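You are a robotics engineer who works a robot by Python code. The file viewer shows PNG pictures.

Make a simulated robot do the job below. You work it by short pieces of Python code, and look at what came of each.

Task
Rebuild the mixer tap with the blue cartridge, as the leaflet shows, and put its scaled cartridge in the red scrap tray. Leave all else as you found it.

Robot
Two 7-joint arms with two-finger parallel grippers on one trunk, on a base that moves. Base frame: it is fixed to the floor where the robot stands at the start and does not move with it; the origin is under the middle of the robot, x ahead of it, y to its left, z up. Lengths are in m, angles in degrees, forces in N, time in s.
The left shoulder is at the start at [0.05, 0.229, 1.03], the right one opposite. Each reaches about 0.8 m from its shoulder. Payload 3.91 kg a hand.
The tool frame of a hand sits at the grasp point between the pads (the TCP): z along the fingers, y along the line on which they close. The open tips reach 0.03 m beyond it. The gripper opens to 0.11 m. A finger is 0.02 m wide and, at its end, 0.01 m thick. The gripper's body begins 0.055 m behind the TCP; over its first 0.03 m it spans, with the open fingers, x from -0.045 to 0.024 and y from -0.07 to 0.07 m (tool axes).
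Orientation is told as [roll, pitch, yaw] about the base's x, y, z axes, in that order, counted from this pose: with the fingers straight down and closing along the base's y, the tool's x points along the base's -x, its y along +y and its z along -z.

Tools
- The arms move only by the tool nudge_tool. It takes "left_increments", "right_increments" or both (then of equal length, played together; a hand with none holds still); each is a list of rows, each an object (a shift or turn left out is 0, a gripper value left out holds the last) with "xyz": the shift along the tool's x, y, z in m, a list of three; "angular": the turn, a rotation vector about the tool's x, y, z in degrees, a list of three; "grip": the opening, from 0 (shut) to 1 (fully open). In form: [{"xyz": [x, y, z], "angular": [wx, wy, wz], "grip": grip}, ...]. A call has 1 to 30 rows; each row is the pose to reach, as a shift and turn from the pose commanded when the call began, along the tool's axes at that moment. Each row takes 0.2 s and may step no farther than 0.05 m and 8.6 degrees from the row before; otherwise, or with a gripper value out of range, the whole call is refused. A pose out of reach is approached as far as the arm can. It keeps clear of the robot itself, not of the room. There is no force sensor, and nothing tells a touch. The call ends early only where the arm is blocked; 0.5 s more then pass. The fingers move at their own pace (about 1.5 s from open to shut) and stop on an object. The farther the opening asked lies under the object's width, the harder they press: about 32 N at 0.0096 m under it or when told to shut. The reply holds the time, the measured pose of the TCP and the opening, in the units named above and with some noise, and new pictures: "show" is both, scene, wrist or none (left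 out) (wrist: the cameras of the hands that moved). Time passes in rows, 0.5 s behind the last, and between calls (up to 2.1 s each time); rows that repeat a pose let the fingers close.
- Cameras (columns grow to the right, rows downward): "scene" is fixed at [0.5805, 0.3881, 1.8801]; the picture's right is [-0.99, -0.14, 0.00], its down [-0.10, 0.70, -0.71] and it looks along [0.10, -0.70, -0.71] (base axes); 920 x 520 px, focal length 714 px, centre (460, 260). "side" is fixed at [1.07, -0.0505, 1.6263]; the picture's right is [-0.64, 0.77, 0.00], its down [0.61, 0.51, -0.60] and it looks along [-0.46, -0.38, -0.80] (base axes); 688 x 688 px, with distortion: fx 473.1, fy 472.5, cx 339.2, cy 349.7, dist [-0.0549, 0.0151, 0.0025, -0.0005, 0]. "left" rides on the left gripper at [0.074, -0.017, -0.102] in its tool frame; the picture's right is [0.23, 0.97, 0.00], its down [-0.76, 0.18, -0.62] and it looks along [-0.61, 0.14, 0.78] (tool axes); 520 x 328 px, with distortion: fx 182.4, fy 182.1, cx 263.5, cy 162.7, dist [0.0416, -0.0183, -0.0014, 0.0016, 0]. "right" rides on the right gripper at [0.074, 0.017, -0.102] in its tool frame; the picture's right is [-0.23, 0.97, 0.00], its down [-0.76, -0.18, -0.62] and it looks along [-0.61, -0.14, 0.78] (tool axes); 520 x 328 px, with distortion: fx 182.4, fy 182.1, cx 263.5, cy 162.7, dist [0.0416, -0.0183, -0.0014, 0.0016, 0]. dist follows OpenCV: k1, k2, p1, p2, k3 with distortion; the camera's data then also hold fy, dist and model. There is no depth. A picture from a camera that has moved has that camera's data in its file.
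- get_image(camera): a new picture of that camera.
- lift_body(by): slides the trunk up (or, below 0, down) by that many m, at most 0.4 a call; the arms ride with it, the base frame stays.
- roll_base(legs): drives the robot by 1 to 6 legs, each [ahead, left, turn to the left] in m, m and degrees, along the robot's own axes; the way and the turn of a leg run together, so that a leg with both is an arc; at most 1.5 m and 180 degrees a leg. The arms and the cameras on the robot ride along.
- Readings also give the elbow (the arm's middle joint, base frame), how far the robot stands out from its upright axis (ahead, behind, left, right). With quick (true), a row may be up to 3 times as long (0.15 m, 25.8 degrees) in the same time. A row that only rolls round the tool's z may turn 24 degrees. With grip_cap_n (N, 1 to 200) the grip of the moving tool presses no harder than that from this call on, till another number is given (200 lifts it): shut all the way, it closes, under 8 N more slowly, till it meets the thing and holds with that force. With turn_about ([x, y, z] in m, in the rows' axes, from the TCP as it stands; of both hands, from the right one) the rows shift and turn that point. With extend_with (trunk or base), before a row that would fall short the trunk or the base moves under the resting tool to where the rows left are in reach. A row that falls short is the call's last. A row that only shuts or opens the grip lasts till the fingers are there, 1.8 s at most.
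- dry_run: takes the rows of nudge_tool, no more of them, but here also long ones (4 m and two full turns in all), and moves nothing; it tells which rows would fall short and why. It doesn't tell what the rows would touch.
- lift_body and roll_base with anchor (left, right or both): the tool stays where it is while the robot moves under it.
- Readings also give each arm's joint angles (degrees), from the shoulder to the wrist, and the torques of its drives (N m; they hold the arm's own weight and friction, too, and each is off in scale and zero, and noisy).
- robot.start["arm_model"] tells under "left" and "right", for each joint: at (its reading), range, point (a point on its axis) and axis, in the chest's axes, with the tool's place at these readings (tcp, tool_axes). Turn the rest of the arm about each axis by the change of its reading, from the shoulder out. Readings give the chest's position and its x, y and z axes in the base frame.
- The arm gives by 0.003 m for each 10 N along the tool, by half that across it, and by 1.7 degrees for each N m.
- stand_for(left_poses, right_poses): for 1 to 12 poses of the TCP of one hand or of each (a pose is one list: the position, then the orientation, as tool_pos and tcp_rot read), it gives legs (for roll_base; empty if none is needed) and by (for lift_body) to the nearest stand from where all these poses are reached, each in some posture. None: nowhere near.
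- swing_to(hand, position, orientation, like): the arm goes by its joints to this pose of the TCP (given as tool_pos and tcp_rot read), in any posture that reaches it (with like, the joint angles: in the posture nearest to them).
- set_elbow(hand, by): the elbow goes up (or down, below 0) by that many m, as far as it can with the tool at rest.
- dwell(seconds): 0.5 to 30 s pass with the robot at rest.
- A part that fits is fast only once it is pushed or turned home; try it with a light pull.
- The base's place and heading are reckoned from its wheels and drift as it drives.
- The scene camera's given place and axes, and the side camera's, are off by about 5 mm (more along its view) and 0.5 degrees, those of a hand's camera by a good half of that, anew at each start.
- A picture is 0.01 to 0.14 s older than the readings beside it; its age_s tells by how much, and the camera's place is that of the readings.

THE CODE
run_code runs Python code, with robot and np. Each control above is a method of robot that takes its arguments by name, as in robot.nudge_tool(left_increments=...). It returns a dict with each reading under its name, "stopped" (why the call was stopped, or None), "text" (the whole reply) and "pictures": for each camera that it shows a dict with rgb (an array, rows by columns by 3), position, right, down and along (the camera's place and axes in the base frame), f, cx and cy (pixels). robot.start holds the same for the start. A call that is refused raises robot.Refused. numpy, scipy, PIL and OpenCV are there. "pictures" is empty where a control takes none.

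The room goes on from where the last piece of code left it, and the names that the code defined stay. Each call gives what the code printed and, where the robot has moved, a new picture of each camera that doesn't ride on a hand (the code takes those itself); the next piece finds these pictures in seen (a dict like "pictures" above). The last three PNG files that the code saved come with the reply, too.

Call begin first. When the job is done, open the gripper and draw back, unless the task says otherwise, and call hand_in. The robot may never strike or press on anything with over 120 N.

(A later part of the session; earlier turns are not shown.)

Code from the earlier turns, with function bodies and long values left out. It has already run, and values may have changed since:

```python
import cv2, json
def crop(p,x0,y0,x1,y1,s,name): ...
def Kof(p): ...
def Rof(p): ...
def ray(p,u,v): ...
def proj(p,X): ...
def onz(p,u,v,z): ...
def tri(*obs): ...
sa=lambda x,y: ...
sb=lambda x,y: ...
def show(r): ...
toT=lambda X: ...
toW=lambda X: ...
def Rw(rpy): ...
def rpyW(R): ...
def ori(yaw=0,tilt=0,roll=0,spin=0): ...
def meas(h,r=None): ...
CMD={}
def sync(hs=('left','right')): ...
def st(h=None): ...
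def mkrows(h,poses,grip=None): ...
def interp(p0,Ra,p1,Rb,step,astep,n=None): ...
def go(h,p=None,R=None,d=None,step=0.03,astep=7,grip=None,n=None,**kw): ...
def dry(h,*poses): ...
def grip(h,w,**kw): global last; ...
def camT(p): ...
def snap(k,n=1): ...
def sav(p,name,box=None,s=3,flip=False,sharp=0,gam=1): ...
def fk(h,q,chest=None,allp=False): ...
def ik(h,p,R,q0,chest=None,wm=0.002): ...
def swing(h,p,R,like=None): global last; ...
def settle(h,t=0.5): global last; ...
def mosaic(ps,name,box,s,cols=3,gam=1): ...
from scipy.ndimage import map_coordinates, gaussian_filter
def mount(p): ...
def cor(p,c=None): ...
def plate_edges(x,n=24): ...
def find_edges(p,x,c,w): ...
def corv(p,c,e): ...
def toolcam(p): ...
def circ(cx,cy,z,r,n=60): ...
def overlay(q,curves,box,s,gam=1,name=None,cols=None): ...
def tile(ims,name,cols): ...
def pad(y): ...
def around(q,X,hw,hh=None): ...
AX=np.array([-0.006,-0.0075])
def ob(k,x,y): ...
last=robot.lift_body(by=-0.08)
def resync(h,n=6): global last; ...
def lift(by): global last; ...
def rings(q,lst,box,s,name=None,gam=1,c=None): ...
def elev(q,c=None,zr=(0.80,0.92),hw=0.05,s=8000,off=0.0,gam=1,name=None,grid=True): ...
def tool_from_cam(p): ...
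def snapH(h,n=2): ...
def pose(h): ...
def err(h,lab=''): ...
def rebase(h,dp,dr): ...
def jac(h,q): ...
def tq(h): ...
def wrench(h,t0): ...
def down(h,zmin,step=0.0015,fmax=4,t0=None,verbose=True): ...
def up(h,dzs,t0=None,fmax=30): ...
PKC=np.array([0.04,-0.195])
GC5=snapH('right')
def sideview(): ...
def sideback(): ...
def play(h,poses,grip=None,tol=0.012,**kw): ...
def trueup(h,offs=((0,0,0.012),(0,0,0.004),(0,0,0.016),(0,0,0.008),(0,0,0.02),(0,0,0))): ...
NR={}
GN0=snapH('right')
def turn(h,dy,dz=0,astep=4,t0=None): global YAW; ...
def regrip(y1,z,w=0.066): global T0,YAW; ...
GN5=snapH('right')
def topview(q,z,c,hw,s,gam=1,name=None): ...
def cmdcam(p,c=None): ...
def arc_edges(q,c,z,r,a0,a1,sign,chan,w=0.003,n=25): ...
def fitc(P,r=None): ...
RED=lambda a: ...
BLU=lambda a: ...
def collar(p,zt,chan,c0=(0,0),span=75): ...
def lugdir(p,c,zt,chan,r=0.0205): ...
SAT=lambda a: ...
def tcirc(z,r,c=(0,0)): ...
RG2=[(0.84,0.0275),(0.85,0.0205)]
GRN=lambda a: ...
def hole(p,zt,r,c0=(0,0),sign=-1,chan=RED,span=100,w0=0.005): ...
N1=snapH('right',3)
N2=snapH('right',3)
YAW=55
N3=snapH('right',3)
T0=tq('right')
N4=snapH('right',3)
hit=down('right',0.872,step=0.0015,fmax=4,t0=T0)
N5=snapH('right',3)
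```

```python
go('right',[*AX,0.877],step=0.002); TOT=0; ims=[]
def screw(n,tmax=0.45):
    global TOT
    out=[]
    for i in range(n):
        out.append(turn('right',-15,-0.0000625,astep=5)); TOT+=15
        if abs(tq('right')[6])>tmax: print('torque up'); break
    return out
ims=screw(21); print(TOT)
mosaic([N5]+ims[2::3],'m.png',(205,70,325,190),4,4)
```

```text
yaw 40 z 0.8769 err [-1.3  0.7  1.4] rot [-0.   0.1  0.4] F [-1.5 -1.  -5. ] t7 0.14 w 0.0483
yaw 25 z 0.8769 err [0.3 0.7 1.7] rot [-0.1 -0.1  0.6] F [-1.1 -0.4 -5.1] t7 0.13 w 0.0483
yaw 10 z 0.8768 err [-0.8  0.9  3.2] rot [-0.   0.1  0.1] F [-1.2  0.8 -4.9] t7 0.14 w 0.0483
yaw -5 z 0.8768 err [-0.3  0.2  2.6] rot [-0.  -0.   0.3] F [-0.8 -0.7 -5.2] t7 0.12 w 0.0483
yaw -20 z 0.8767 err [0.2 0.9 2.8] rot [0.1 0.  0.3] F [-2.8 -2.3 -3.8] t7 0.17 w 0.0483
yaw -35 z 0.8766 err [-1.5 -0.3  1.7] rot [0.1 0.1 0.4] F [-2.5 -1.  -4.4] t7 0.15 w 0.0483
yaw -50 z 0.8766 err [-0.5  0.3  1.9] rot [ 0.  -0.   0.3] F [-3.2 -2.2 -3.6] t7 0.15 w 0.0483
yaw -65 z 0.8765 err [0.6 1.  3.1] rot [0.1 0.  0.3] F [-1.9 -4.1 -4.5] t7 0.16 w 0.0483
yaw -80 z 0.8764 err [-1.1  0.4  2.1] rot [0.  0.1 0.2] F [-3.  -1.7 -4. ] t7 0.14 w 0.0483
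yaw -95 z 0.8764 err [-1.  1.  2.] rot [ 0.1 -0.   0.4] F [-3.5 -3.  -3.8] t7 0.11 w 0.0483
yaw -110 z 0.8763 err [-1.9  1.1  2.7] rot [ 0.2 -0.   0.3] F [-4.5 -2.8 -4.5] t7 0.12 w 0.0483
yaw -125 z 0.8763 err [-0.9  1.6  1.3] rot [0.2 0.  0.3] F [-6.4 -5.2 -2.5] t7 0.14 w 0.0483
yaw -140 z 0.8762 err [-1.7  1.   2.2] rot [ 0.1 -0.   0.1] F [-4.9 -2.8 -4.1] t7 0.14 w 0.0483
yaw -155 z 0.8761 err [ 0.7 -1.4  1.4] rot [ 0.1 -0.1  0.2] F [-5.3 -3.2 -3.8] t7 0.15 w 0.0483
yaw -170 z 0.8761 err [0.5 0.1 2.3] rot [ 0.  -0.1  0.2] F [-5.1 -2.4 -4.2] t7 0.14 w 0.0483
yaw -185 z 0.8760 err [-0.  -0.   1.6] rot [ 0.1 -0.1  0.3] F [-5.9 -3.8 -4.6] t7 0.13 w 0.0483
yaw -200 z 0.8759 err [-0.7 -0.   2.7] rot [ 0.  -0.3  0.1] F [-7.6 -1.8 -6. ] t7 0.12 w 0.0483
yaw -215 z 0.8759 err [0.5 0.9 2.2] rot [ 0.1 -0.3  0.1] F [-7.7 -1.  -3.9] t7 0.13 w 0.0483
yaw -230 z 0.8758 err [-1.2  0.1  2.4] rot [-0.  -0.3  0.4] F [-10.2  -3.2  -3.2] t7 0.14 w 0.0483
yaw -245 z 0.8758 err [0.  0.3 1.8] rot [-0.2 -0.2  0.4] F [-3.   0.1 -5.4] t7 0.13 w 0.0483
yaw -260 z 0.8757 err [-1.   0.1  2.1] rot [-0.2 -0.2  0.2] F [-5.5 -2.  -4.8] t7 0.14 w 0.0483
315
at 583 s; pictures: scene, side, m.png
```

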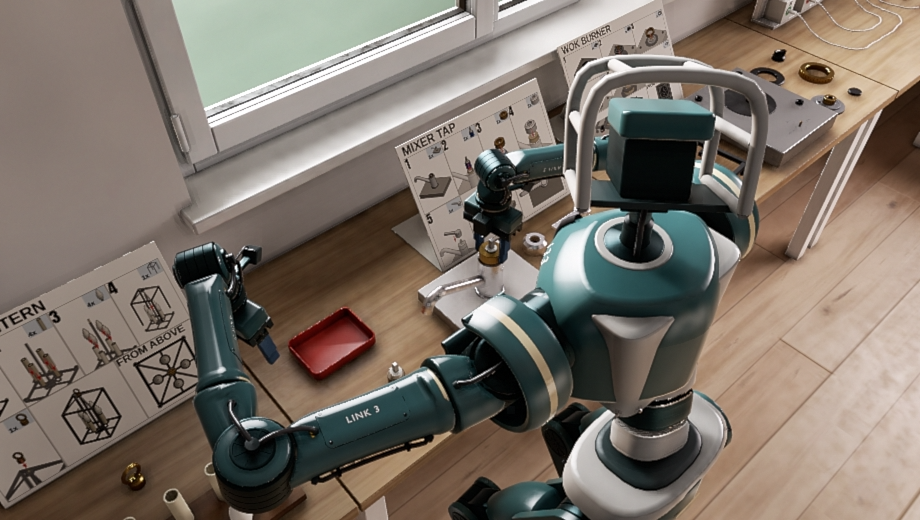

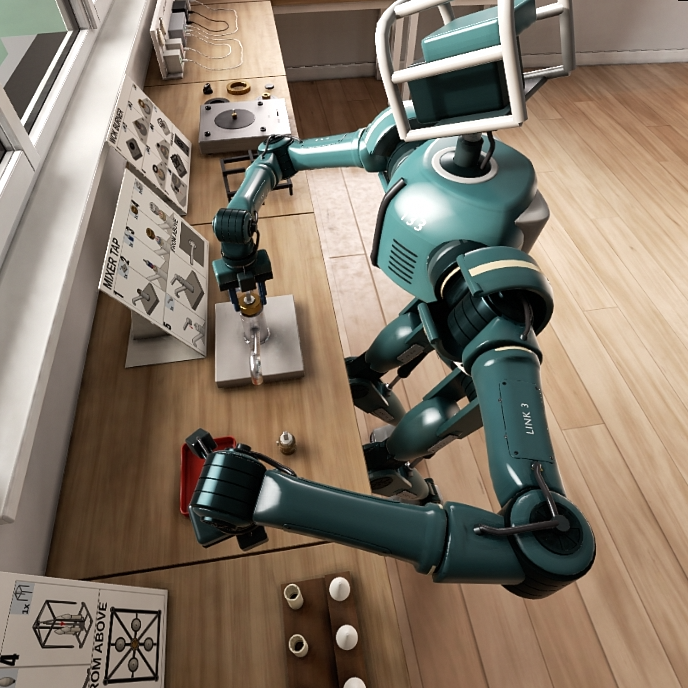

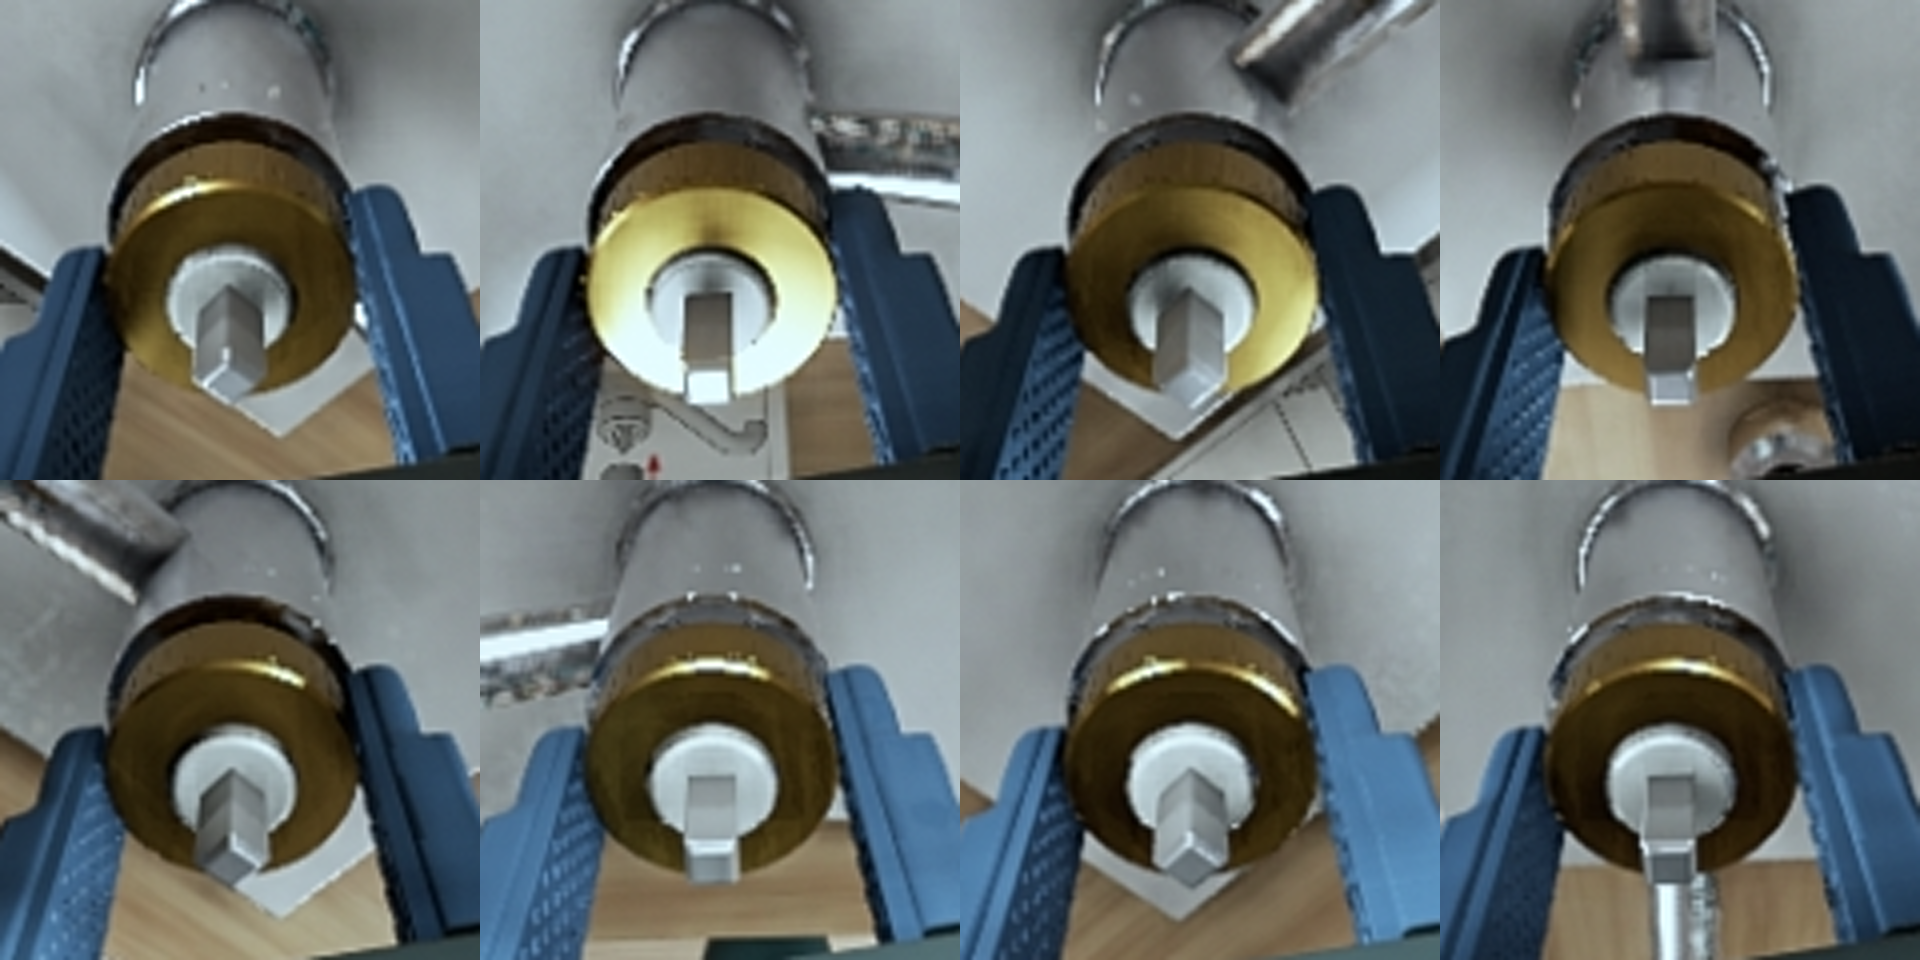

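```python
go('right',[*AX,0.8775],step=0.002); ims=up('right',[0.0015,0.0012],fmax=8); st('right')
```

```text
z 0.8790 err [-1.1  0.1 -1.1] F [-1.6 -1.3  2.2] M [ 0.23 -0.22 -0.05] w 0.0483
z 0.8802 err [-1.1  0.1 -2.4] F [ 0.2 -5.5  6.2] M [ 0.74 -0.1   0.15] w 0.0483
right p [-0.0054 -0.0084  0.8771] rpy [ -0.2   0.3 100.1] err mm [ 0.6 -0.9 -3.1] rot err [-0.3 -0.2  0.1] w 0.0483 q [67.4, 34.5, -74.9, 111.0, -107.0, 98.3, 152.7] tq [9.92, 1.05, 8.35, 3.06, 0.28, 0.13, -0.04] elb [-0.11 -0.29  1.03]
at 584 s; pictures: scene, side
```

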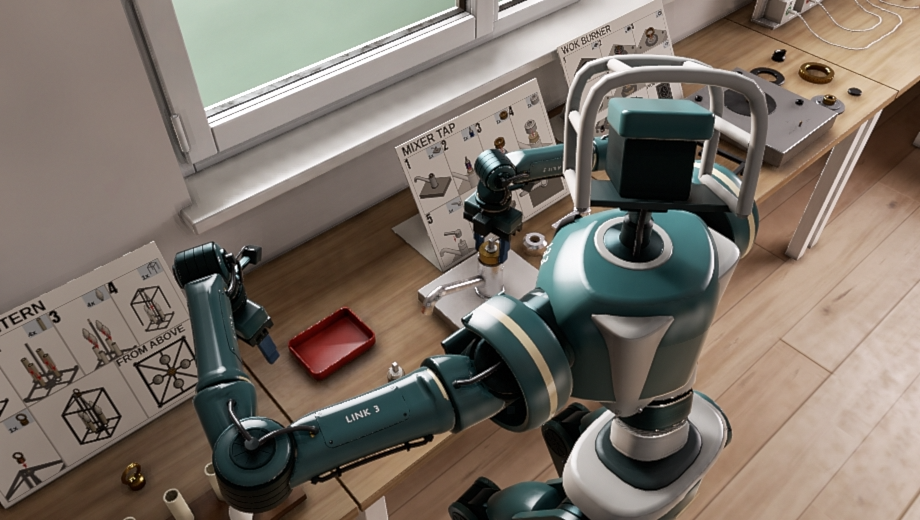

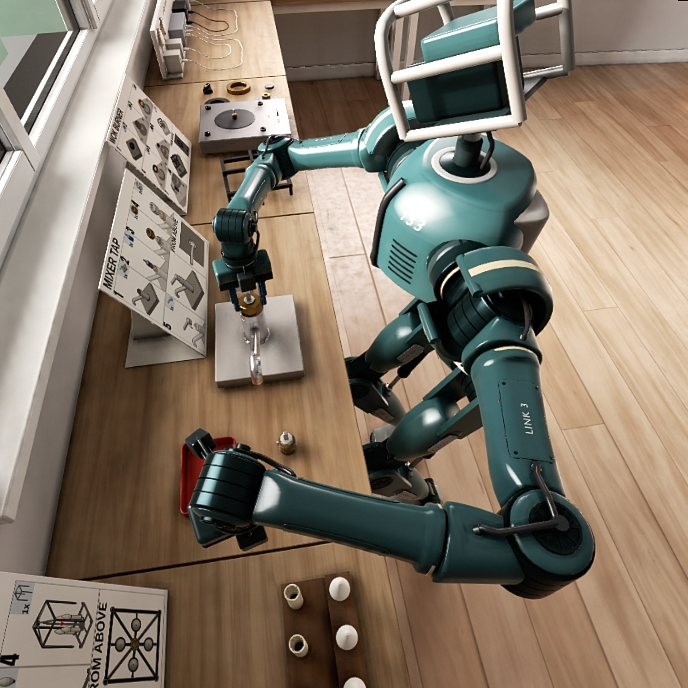

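```python
def regrip(y1,z,w=0.066):
    global YAW,T0
    go('right',[*AX,z],step=0.003); grip('right',0.054); grip('right',w)
    while abs(YAW-y1)>1e-6:
        YAW+=float(np.clip(y1-YAW,-120,120)); go('right',R=ori(YAW),astep=20)
    dp,dr=trueup('right'); rebase('right',dp,dr*0.5)
    settle('right'); s=snapH('right',3); T0=tq('right'); grip('right',0.056); grip('right',0); return s
s1=regrip(55,0.8772); go('right',d=[0,0,-0.001],step=0.002); ims=screw(21); print(TOT)
if abs(tq('right')[6])<0.45:
    s2=regrip(55,0.8759); go('right',d=[0,0,-0.001],step=0.002); ims=screw(21); print(TOT)
mosaic([s1,s2,ims[-1]],'m.png',(205,70,325,190),4,3)
```

```text
bias mm [-0.54 -0.44 -0.52] sd [0.16 0.32 0.46] deg [ 0.01 -0.11 -0.03]
yaw 40 z 0.8761 err [-0.7  0.9  1.4] rot [-0.1 -0.   0.4] F [ 0.  -0.3 -2.6] t7 0.15 w 0.0485
yaw 25 z 0.8761 err [0.3 0.9 0.3] rot [-0.1 -0.1  0.3] F [ 0.  -0.1 -2.8] t7 0.13 w 0.0485
yaw 10 z 0.8760 err [0.5 0.4 0.5] rot [-0.1 -0.2  0.2] F [ 0.3  0.5 -2.7] t7 0.14 w 0.0485
yaw -5 z 0.8760 err [ 0.4 -0.9  1.5] rot [-0.1 -0.1  0.2] F [ 0.2 -0.8 -2.7] t7 0.15 w 0.0485
yaw -20 z 0.8759 err [ 0.4 -0.5  0.1] rot [-0.1 -0.1  0.1] F [ 1.   1.8 -4.8] t7 0.12 w 0.0485
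yaw -35 z 0.8758 err [-0.3 -0.1  0.4] rot [-0.2  0.1  0. ] F [-0.5  0.2 -2.7] t7 0.12 w 0.0485
yaw -50 z 0.8758 err [-0.3  0.1  1.7] rot [-0.1  0.   0.2] F [-1.3 -0.1 -1.9] t7 0.13 w 0.0485
yaw -65 z 0.8757 err [ 0.3 -0.6  1.5] rot [-0.2 -0.   0.1] F [-0.3 -0.1 -3.1] t7 0.14 w 0.0485
yaw -80 z 0.8756 err [-0.4  0.9  1.4] rot [-0.1  0.  -0.1] F [ 0.2  0.6 -5.2] t7 0.12 w 0.0485
yaw -95 z 0.8756 err [-0.3 -0.5  1.2] rot [-0.1  0.1  0.2] F [-2.2 -1.3 -2.8] t7 0.12 w 0.0485
yaw -110 z 0.8755 err [-0.7 -0.6  0.7] rot [-0.2  0.1  0.1] F [-1.3 -0.8 -4.8] t7 0.15 w 0.0485
yaw -125 z 0.8755 err [-0.7 -0.7  1.2] rot [-0.1  0.1  0.3] F [ 2.8  4.1 -6. ] t7 0.13 w 0.0485
yaw -140 z 0.8754 err [-1.5  0.9  0.7] rot [0.  0.2 0.2] F [-0.   1.  -4.7] t7 0.17 w 0.0485
yaw -155 z 0.8753 err [-1.   0.4  1.1] rot [0.  0.1 0.1] F [ 1.   2.9 -5.7] t7 0.13 w 0.0485
yaw -170 z 0.8753 err [-0.3 -0.3  1.1] rot [0.1 0.2 0.1] F [-0.7 -2.7 -5.6] t7 0.15 w 0.0485
yaw -185 z 0.8752 err [ 0.7 -0.1  2. ] rot [ 0.1  0.2 -0.1] F [-1.3  1.  -4.4] t7 0.16 w 0.0485
yaw -200 z 0.8751 err [-2.4 -0.3  1.2] rot [-0.1 -0.1  0.1] F [-1.3  1.  -4.9] t7 0.17 w 0.0483
yaw -215 z 0.8751 err [-1.6 -0.1  1.3] rot [-0.  -0.1  0.1] F [-1.7  0.9 -4.8] t7 0.12 w 0.0483
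yaw -230 z 0.8750 err [-1.   1.1  0.5] rot [-0.1 -0.1  0.1] F [-0.3 -2.2 -5.7] t7 0.13 w 0.0483
yaw -245 z 0.8750 err [-1.   1.4  0.4] rot [-0.2  0.   0.3] F [ 0.9 -0.4 -5.3] t7 0.12 w 0.0483
yaw -260 z 0.8749 err [-0.3  2.2  0.3] rot [-0.1 -0.   0.2] F [-3.6 -0.3 -4.9] t7 0.11 w 0.0483
630
bias mm [-0.02  0.28 -0.93] sd [0.42 0.25 0.51] deg [0.08 0.03 0.26]
yaw 40 z 0.8748 err [-0.1  0.4  0.6] rot [-0.1 -0.1  0.2] F [ 2.7 -1.7 -3. ] t7 0.16 w 0.0479
yaw 25 z 0.8748 err [0.3 0.2 0.6] rot [-0.  -0.1  0. ] F [ 0.4 -1.1 -2.8] t7 0.15 w 0.0479
yaw 10 z 0.8747 err [-0.4  0.4  1.7] rot [ 0.1 -0.  -0.1] F [-0.6 -1.3 -2.7] t7 0.16 w 0.0479
yaw -5 z 0.8747 err [-0.3  0.1  0.7] rot [-0.   0.   0.1] F [-0.2  0.5 -2.9] t7 0.15 w 0.0479
yaw -20 z 0.8746 err [-0.8  0.   1.3] rot [ 0.  -0.1 -0.1] F [ 0.6  1.  -2.1] t7 0.14 w 0.0479
yaw -35 z 0.8745 err [-0.5 -0.4  1.4] rot [ 0.   0.  -0.1] F [-1.4 -1.2 -3.2] t7 0.05 w 0.0479
yaw -50 z 0.8745 err [-0.5  0.2  0.8] rot [-0.1 -0.   0.1] F [-0.5  1.  -3.1] t7 0.14 w 0.0479
yaw -65 z 0.8744 err [-1.4  0.2  0.9] rot [-0.1  0.   0.1] F [-1.7 -0.4 -3.5] t7 0.12 w 0.0479
yaw -80 z 0.8743 err [ 0.2 -1.   0.1] rot [-0.2 -0.1  0. ] F [-1.1 -0.4 -2.9] t7 0.12 w 0.0479
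yaw -95 z 0.8743 err [-0.3  0.8  0.9] rot [-0.  0. -0.] F [-1.5  1.2 -3.2] t7 0.17 w 0.0479
yaw -110 z 0.8742 err [-1.1  0.6  1.1] rot [-0.1  0.  -0.1] F [-0.6  0.2 -3.1] t7 0.08 w 0.0479
yaw -125 z 0.8742 err [0.6 1.2 1.5] rot [-0.1  0.  -0. ] F [ 1.5 -2.7 -5.5] t7 0.07 w 0.0479
yaw -140 z 0.8741 err [-0.8  0.9  0.6] rot [-0.   0.1  0.2] F [-1.2  0.9 -5.2] t7 0.16 w 0.0479
yaw -155 z 0.8740 err [-1.  -0.   1.3] rot [-0.   0.1  0.1] F [-1.8  0.8 -5.3] t7 0.13 w 0.0479
yaw -170 z 0.8740 err [-1.   1.3  1.2] rot [ 0.1  0.1 -0.1] F [-1.  1. -5.] t7 0.11 w 0.0479
yaw -185 z 0.8739 err [-0.7  1.1  0.7] rot [0.1 0.2 0.3] F [-2.5 -0.2 -3.2] t7 0.14 w 0.0479
yaw -200 z 0.8738 err [0.  0.5 1.1] rot [-0.   0.  -0.1] F [-2.7  1.  -2.5] t7 0.15 w 0.0479
yaw -215 z 0.8738 err [-0.8  1.4  2.2] rot [-0.   0.1 -0.1] F [-1.2  2.1 -5.3] t7 0.18 w 0.0479
yaw -230 z 0.8737 err [-0.5  1.4 -0.3] rot [0.1 0.1 0.2] F [-0.9 -1.7 -5.8] t7 0.14 w 0.0479
yaw -245 z 0.8737 err [0.1 0.5 1.5] rot [ 0.1 -0.   0. ] F [-0.7 -1.  -3.3] t7 0.14 w 0.0479
yaw -260 z 0.8736 err [-0.3  1.1  0.8] rot [ 0. -0.  0.] F [-4.   0.8 -2.5] t7 0.14 w 0.0479
945
at 650 s; pictures: scene, side, m.png
```

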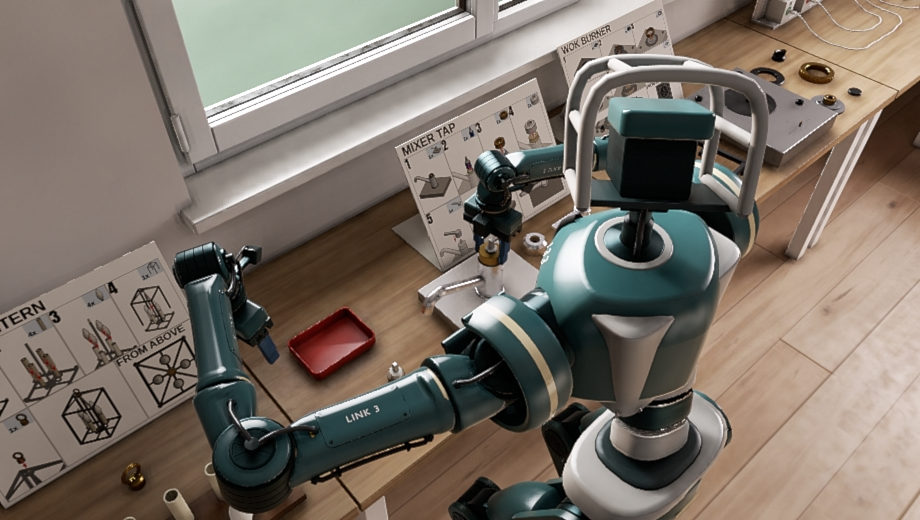

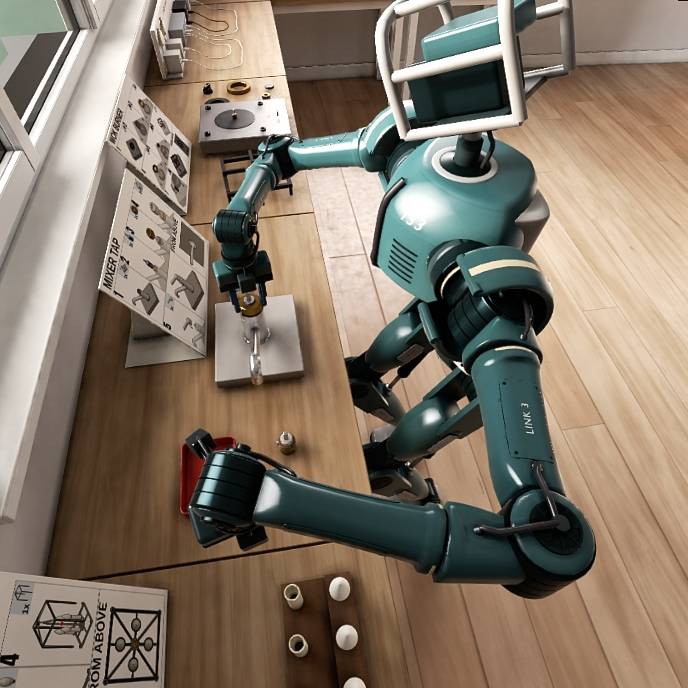

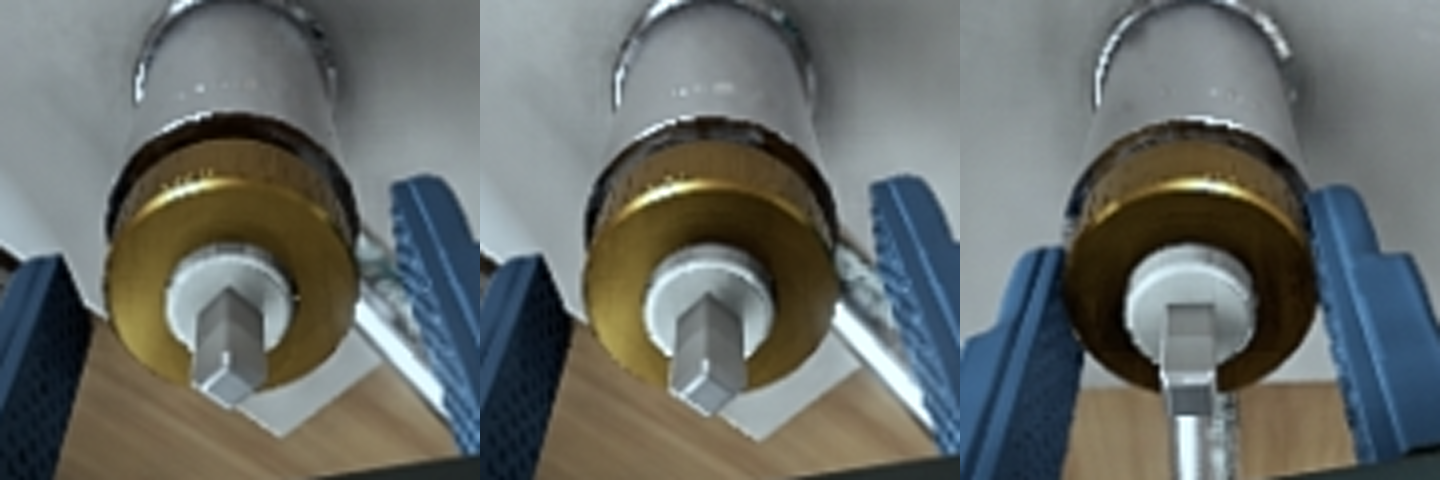

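```python
s3=regrip(20,0.8746); go('right',d=[0,0,-0.0008],step=0.002); ims=screw(6,0.35); print(TOT)
for i in range(45):
    if abs(tq('right')[6])>0.5: break
    s=turn('right',-3,-0.0000125,astep=1.5); TOT+=3
print(TOT)
mosaic([s3,s,GN0],'m.png',(205,70,325,190),4,3)
```

```text
bias mm [-0.12 -0.24 -0.47] sd [0.54 0.39 0.73] deg [-0.12  0.05 -0.1 ]
yaw 5 z 0.8737 err [0.3 0.5 1.4] rot [0.1 0.1 0.1] F [-0.4  0.4 -2.9] t7 0.09 w 0.0486
yaw -10 z 0.8737 err [-0.6  0.8  0.9] rot [0.1 0.1 0. ] F [-1.6  0.2 -2.5] t7 0.14 w 0.0486
yaw -25 z 0.8736 err [-1.1  0.   0.4] rot [ 0.1  0.1 -0.1] F [-2.2 -0.2 -4. ] t7 0.12 w 0.0486
yaw -40 z 0.8736 err [-0.4  1.2  1.6] rot [0.  0.1 0.2] F [ 1.8 -1.8 -5.2] t7 0.05 w 0.0486
yaw -55 z 0.8735 err [-0.4  1.5  0.1] rot [0.2 0.1 0.1] F [ 1.7 -0.  -5.1] t7 0.15 w 0.0486
yaw -70 z 0.8734 err [-1.6 -0.   0.6] rot [ 0.1  0.2 -0.1] F [-0.1  1.1 -4.4] t7 0.14 w 0.0486
1035
yaw -73 z 0.8734 err [ 0.3 -0.9  0.6] rot [0.1 0.1 0.1] F [-0.1  1.2 -4.9] t7 0.10 w 0.0486
yaw -76 z 0.8734 err [ 0.1  0.4 -0.3] rot [ 0.3 -0.   0.3] F [-0.7  0.6 -4.9] t7 0.13 w 0.0486
yaw -79 z 0.8734 err [-0.7  0.1  1.3] rot [0.1 0.1 0.2] F [-1.7 -0.3 -4.9] t7 0.16 w 0.0486
yaw -82 z 0.8734 err [0.2 0.5 0.2] rot [0.2 0.  0.2] F [-2.3 -0.4 -2.9] t7 0.13 w 0.0486
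yaw -85 z 0.8734 err [ 0.1 -0.4  1.2] rot [ 0.1 -0.   0.3] F [-1.4  0.7 -2.8] t7 0.19 w 0.0486
yaw -88 z 0.8734 err [ 0.6 -0.4  0.9] rot [ 0.1 -0.1  0.3] F [-1.2  1.4 -2.6] t7 0.15 w 0.0486
yaw -91 z 0.8733 err [-0.8  0.7  1.8] rot [0.2 0.1 0.4] F [-1.6  1.  -2.6] t7 0.18 w 0.0486
yaw -94 z 0.8733 err [0.6 0.8 1.1] rot [0.2 0.  0.1] F [-1.7  0.9 -4.4] t7 0.17 w 0.0486
yaw -97 z 0.8733 err [-1.1  0.5  1.7] rot [ 0.2 -0.   0.3] F [-0.5  1.7 -4.5] t7 0.17 w 0.0486
yaw -100 z 0.8733 err [0.  0.4 1.7] rot [0.2 0.1 0.5] F [-1.7  0.1 -2.6] t7 0.21 w 0.0486
yaw -103 z 0.8733 err [-1.9 -0.   1.2] rot [0.1 0.1 0. ] F [-0.5  1.6 -4.9] t7 0.22 w 0.0486
yaw -106 z 0.8733 err [-1.8 -0.2  0.2] rot [0.2 0.1 0.2] F [-0.8  0.4 -4.5] t7 0.18 w 0.0486
yaw -109 z 0.8733 err [-0.4 -0.8  2. ] rot [ 0.1 -0.   0.1] F [-2.3  0.1 -2.7] t7 0.26 w 0.0486
yaw -112 z 0.8733 err [-0.7  0.   1.8] rot [ 0.  -0.   0.2] F [-2.   1.1 -2.7] t7 0.25 w 0.0486
yaw -115 z 0.8732 err [0.1 0.7 0.4] rot [0.1 0.  0.3] F [-1.7  1.4 -3.3] t7 0.29 w 0.0486
yaw -118 z 0.8732 err [ 0.2 -0.8  1.1] rot [ 0.2 -0.1  0.3] F [-1.8  1.3 -2.9] t7 0.30 w 0.0486
yaw -121 z 0.8732 err [-1.2 -0.   0.1] rot [0.1 0.  0.3] F [-1.3  1.4 -2.5] t7 0.33 w 0.0486
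yaw -124 z 0.8732 err [-0.4  0.2  0.5] rot [ 0.1 -0.1  0.3] F [-1.   0.8 -2.3] t7 0.28 w 0.0486
yaw -127 z 0.8732 err [-0.8  0.   1.1] rot [ 0.2 -0.1  0.4] F [-1.2  0.7 -2.1] t7 0.27 w 0.0486
yaw -130 z 0.8732 err [-0.  -0.   1.7] rot [ 0.  -0.1  0.5] F [ 1.1  3.9 -2.9] t7 0.42 w 0.0486
yaw -133 z 0.8732 err [-0.4 -0.1  1.5] rot [0.1 0.1 0.4] F [ 0.7  3.5 -2.8] t7 0.40 w 0.0486
yaw -136 z 0.8732 err [-1.   0.8  0.3] rot [ 0.1 -0.   0.5] F [ 1.3 -1.5 -2.9] t7 0.38 w 0.0486
yaw -139 z 0.8731 err [-0.3  0.2  1.5] rot [0.  0.  0.6] F [-1.6  1.1 -2.8] t7 0.50 w 0.0486
yaw -142 z 0.8731 err [-1.4  0.5  1.7] rot [0.  0.1 0.7] F [-2.   1.1 -2.9] t7 0.49 w 0.0486
yaw -145 z 0.8731 err [-0.   0.3  1.1] rot [0.1 0.  0.8] F [-1.7  1.7 -2.7] t7 0.56 w 0.0486
1110
at 685 s; pictures: scene, side, m.png
```

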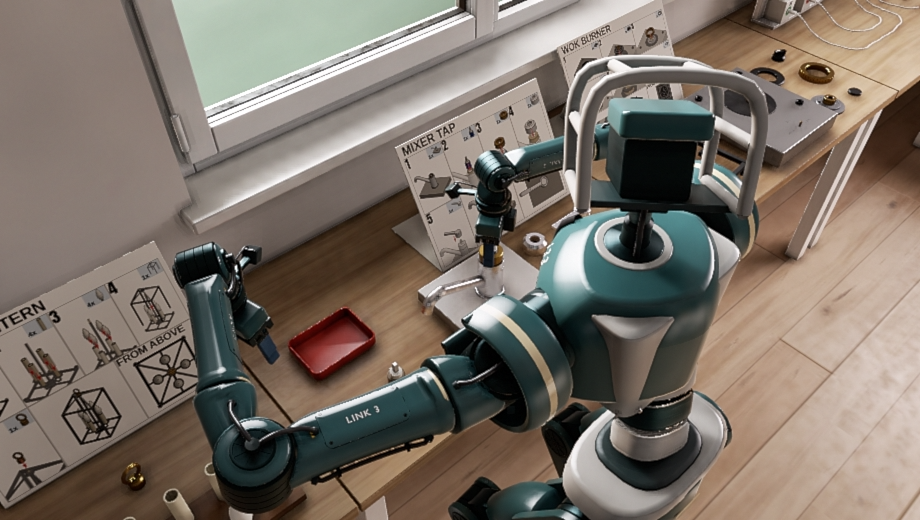

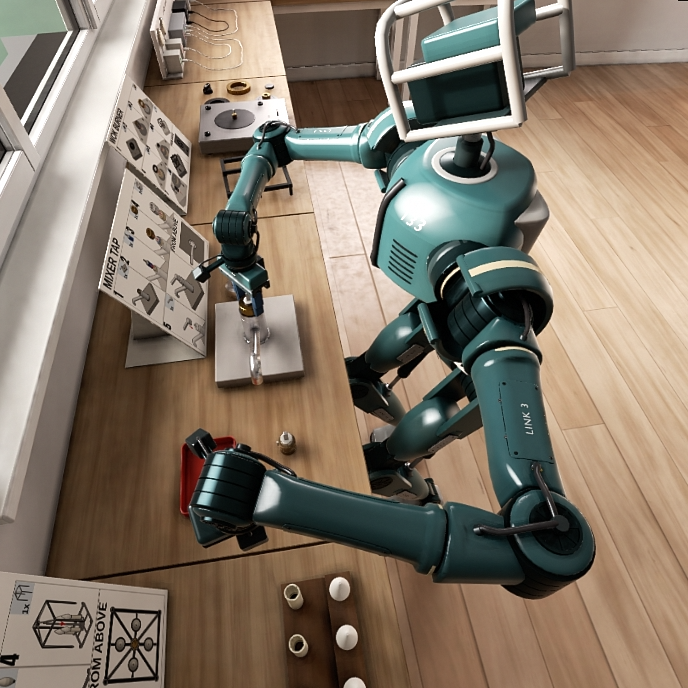

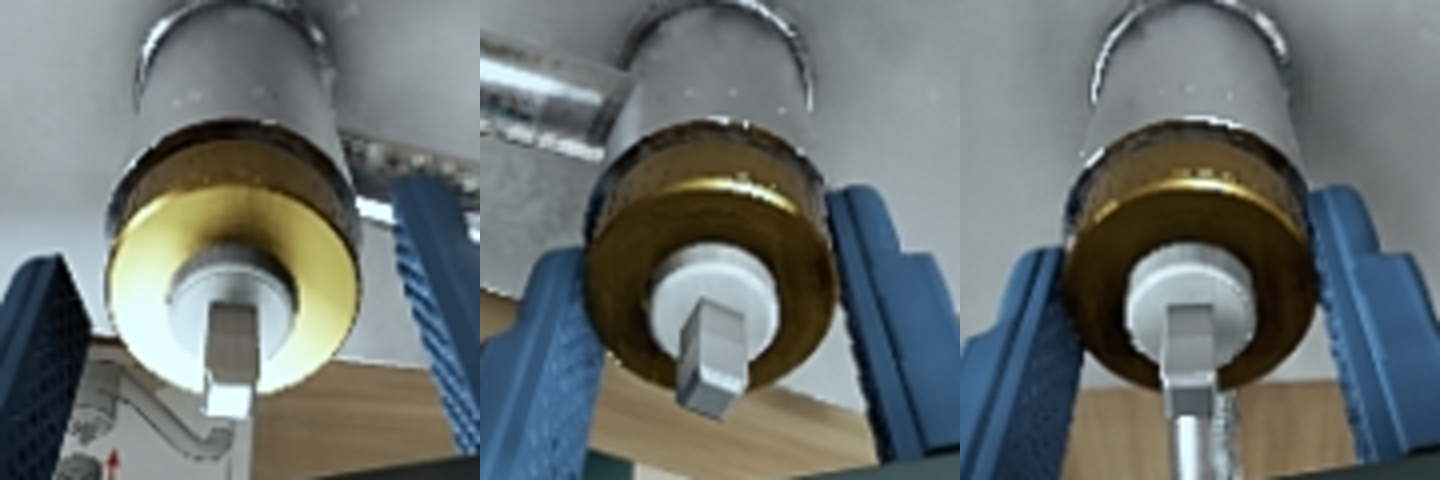

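```python
for i in range(4):
    if abs(tq('right')[6])>0.72: break
    s=turn('right',-3,0,astep=1.5); TOT+=3
print(TOT)
turn('right',0.8,0.0007); grip('right',0.054); grip('right',0.0748)
go('right',[*AX,0.874],step=0.003); rebase('right',*trueup('right')); NR2={}
for yaw in [-180,-260,-180,-90,0,-90.3]:
    go('right',R=ori(yaw),astep=15); settle('right'); NR2[yaw]=snapH('right',3)
YAW=-90.3
mosaic([NR[y] for y in (-90,0,-180,-260)]+[NR2[y] for y in (-90,0,-180,-260)],'m.png',(225,90,305,185),6,4)
```

```text
yaw -148 z 0.8731 err [0.6 1.2 1.2] rot [ 0.  -0.1  0.6] F [ 0.  -0.3 -3. ] t7 0.58 w 0.0486
yaw -151 z 0.8731 err [-1.5  0.6  1.6] rot [0.1 0.  0.8] F [-2.4  1.1 -2.7] t7 0.58 w 0.0486
yaw -154 z 0.8731 err [-0.4  0.   1.2] rot [ 0.1 -0.1  0.8] F [-2.6  0.7 -2.6] t7 0.65 w 0.0486
yaw -157 z 0.8731 err [-1.1  0.9  1. ] rot [ 0.  -0.1  0.9] F [-2.7  1.2 -2.4] t7 0.67 w 0.0486
1122
yaw -156 z 0.8738 err [-1.1  0.8  0.3] rot [ 0.  -0.1  0. ] F [-1.4 -0.6 -2.4] t7 -0.09 w 0.0486
bias mm [-0.13  0.13 -0.49] sd [0.29 0.48 0.24] deg [ 0.07 -0.05 -0.07]
at 706 s; pictures: scene, side, m.png
```

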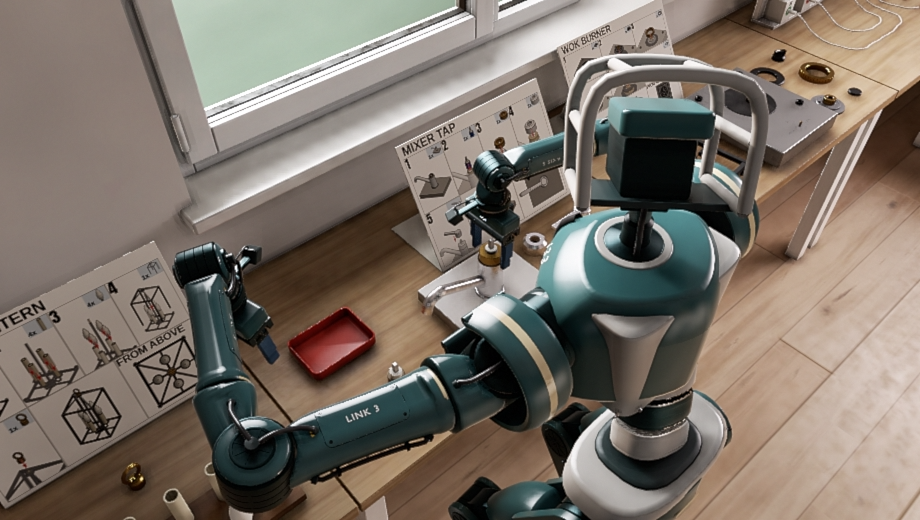

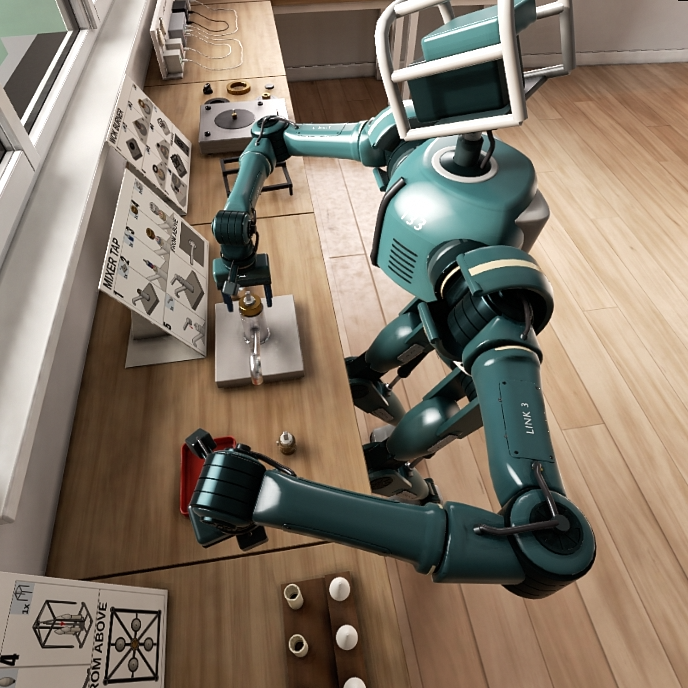

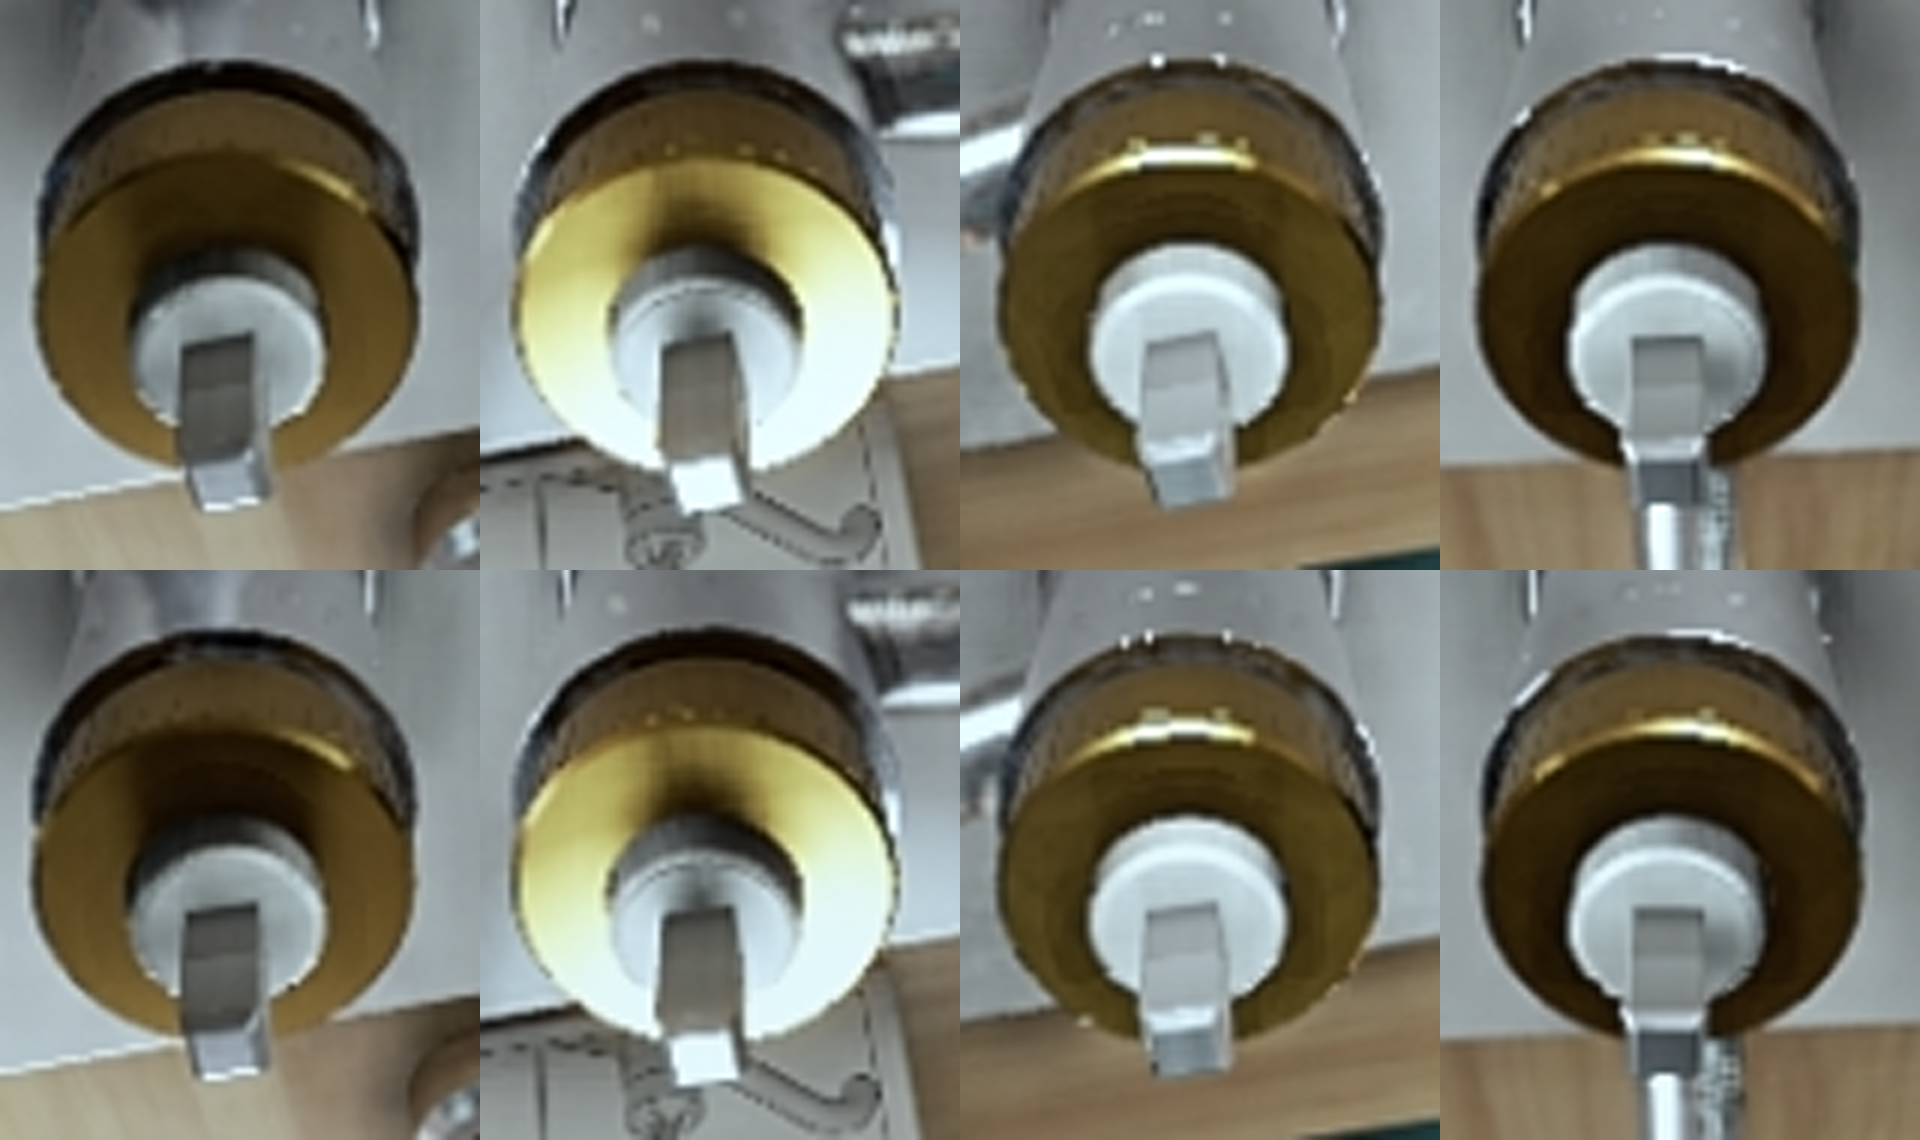

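```python
def sq(im,s,ang,half=0.0045,c=(0,0)):
    n=im.shape[0]/2; P=np.array([[1,1],[1,-1],[-1,-1],[-1,1],[1,1]])*half; a=np.radians(ang); P=P@np.array([[np.cos(a),np.sin(a)],[-np.sin(a),np.cos(a)]])+c
    cv2.polylines(im,[np.round(np.c_[n-P[:,1]*s,n-P[:,0]*s]*16).astype(np.int32)],False,(255,0,0),1,cv2.LINE_AA,4); return im
ims=[sq(topview(cmdcam(D_[y]),0.8665,AX,0.015,15000),15000,-0.3) for D_ in (NR,NR2) for y in (-90,0,-180,-260)]
tile(ims,'m.png',4)
def stemedge(p,z=0.8665):
    q=cmdcam(p); img=gaussian_filter(q['rgb'].astype(float).mean(2),0.4)
    v=q['position'][:2]-AX; a=np.round(np.arctan2(v[1],v[0])/(np.pi/2))*np.pi/2; n=np.array([np.cos(a),np.sin(a)]); t=np.array([-n[1],n[0]]); pts=[]
    for s_ in np.linspace(-0.003,0.003,13):
        rr=np.arange(0.002,0.0075,0.00005); X=np.c_[AX+s_*t+rr[:,None]*n,np.full(len(rr),z)]; uv=proj(q,X)
        g=np.gradient(map_coordinates(img,[uv[:,1],uv[:,0]],order=3)); pts.append((s_,rr[np.argmax(g)]))
    pts=np.array(pts); k,b=np.polyfit(pts[:,0],pts[:,1],1); return round(-np.degrees(np.arctan(k)),1),round(b*1000,2)
for D_ in (NR,NR2): print([stemedge(D_[y]) for y in (-90,0,-180,-260)])
```

```text
[(np.float64(-0.7), np.float64(4.25)), (np.float64(-2.0), np.float64(4.39)), (np.float64(0.1), np.float64(4.47)), (np.float64(-1.9), np.float64(4.58))]
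[(np.float64(-3.1), np.float64(4.42)), (np.float64(-0.1), np.float64(4.71)), (np.float64(-4.0), np.float64(4.52)), (np.float64(-3.4), np.float64(4.46))]
at 706 s; pictures: m.png
```

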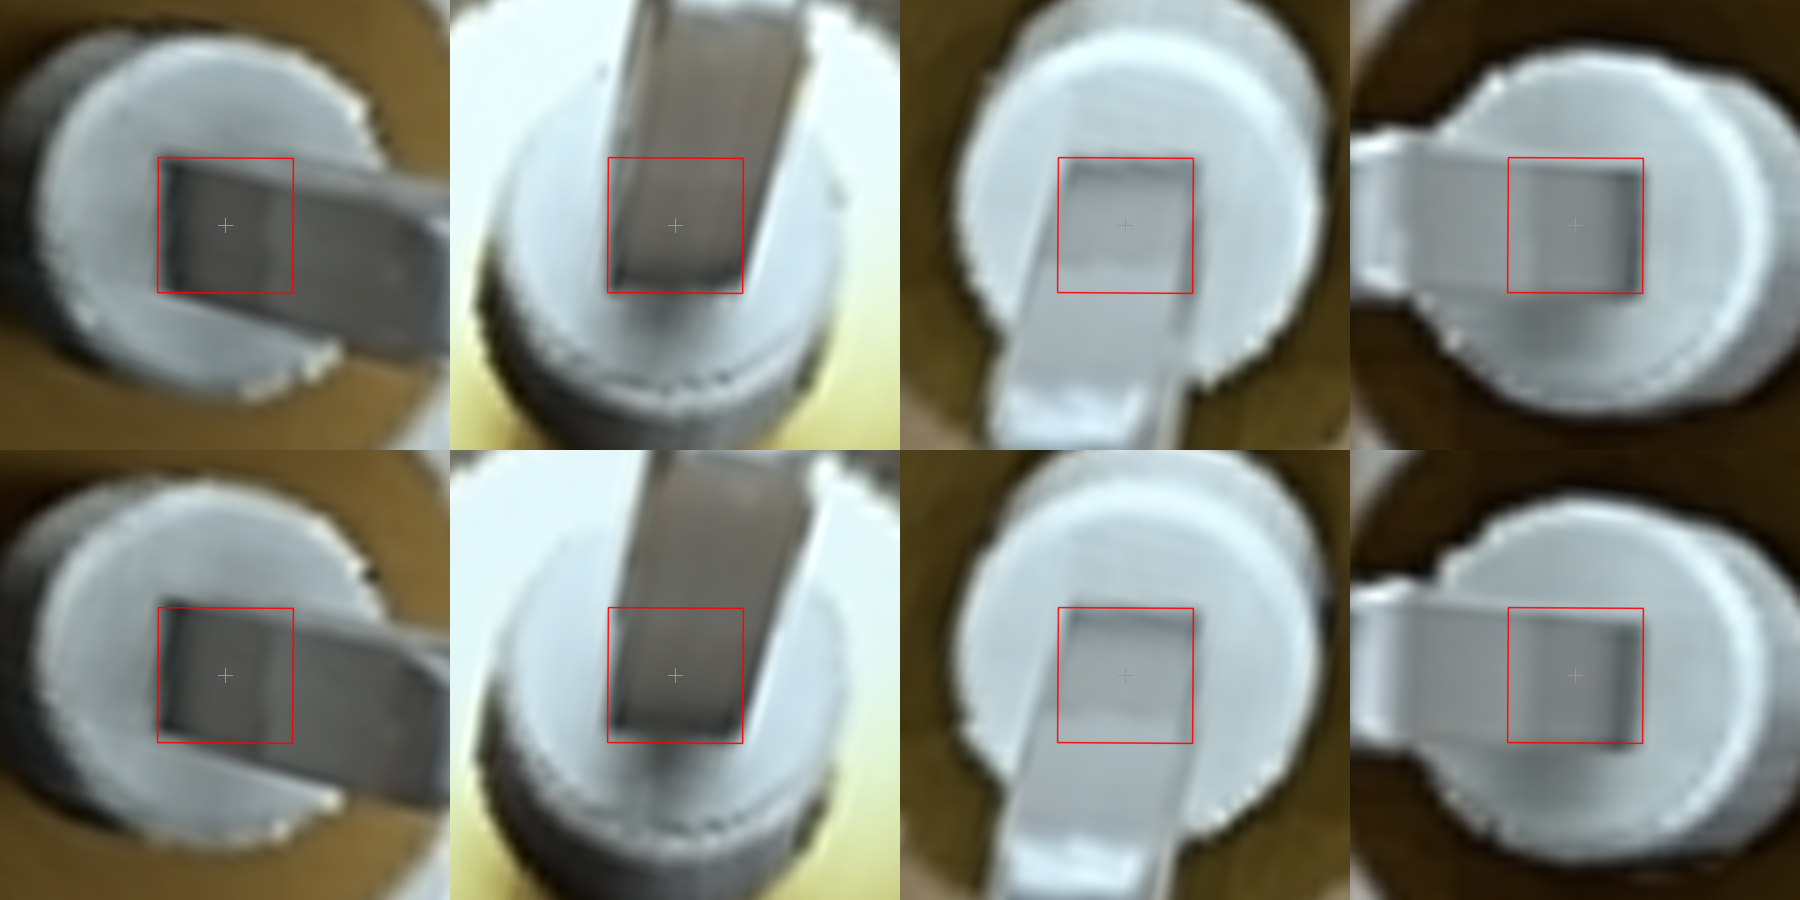

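```python
go('right',[*AX,0.95],step=0.015,grip=0.08/0.11); go('right',[0.03,-0.15,0.95],step=0.02); go('right',[*PKC,0.86],step=0.02); go('right',[*PKC,0.78],step=0.015); rebase('right',*trueup('right'))
go('right',[*PKC,0.7448],step=0.005); settle('right'); err('right'); C1=snapH('right',3)
print(hole(GC5,0.003,0.0125),hole(C1,0.003,0.0125))
tile([overlay(toolcam(p),[tcirc(0.003,0.0125),tcirc(0.003,0.0205),tcirc(0.0105,0.0275)],(215,85,315,185),7,0.8) for p in (GC5,C1)],'m.png',2)
```

```text
bias mm [ 0.16 -0.04  0.73] sd [0.3  0.31 0.59] deg [-0.22  0.17  0.15]
 cmd [ 0.04   -0.195   0.7448] camerr [-0.5  1.2  0. ] toolerr [ 0.9 -0.  -0.4] rot [ 0.15 -0.13  0.15] w 0.0795 tq [8.27, 3.43, 6.9, 1.89, -0.01, -0.01, 0.03]
(array([1.82, 0.77]), np.float64(0.31), array([ 1.9 ,  0.79, 12.43])) (array([2.31, 0.32]), np.float64(0.16), array([ 2.2 ,  0.31, 12.59]))
at 721 s; pictures: scene, side, m.png
```

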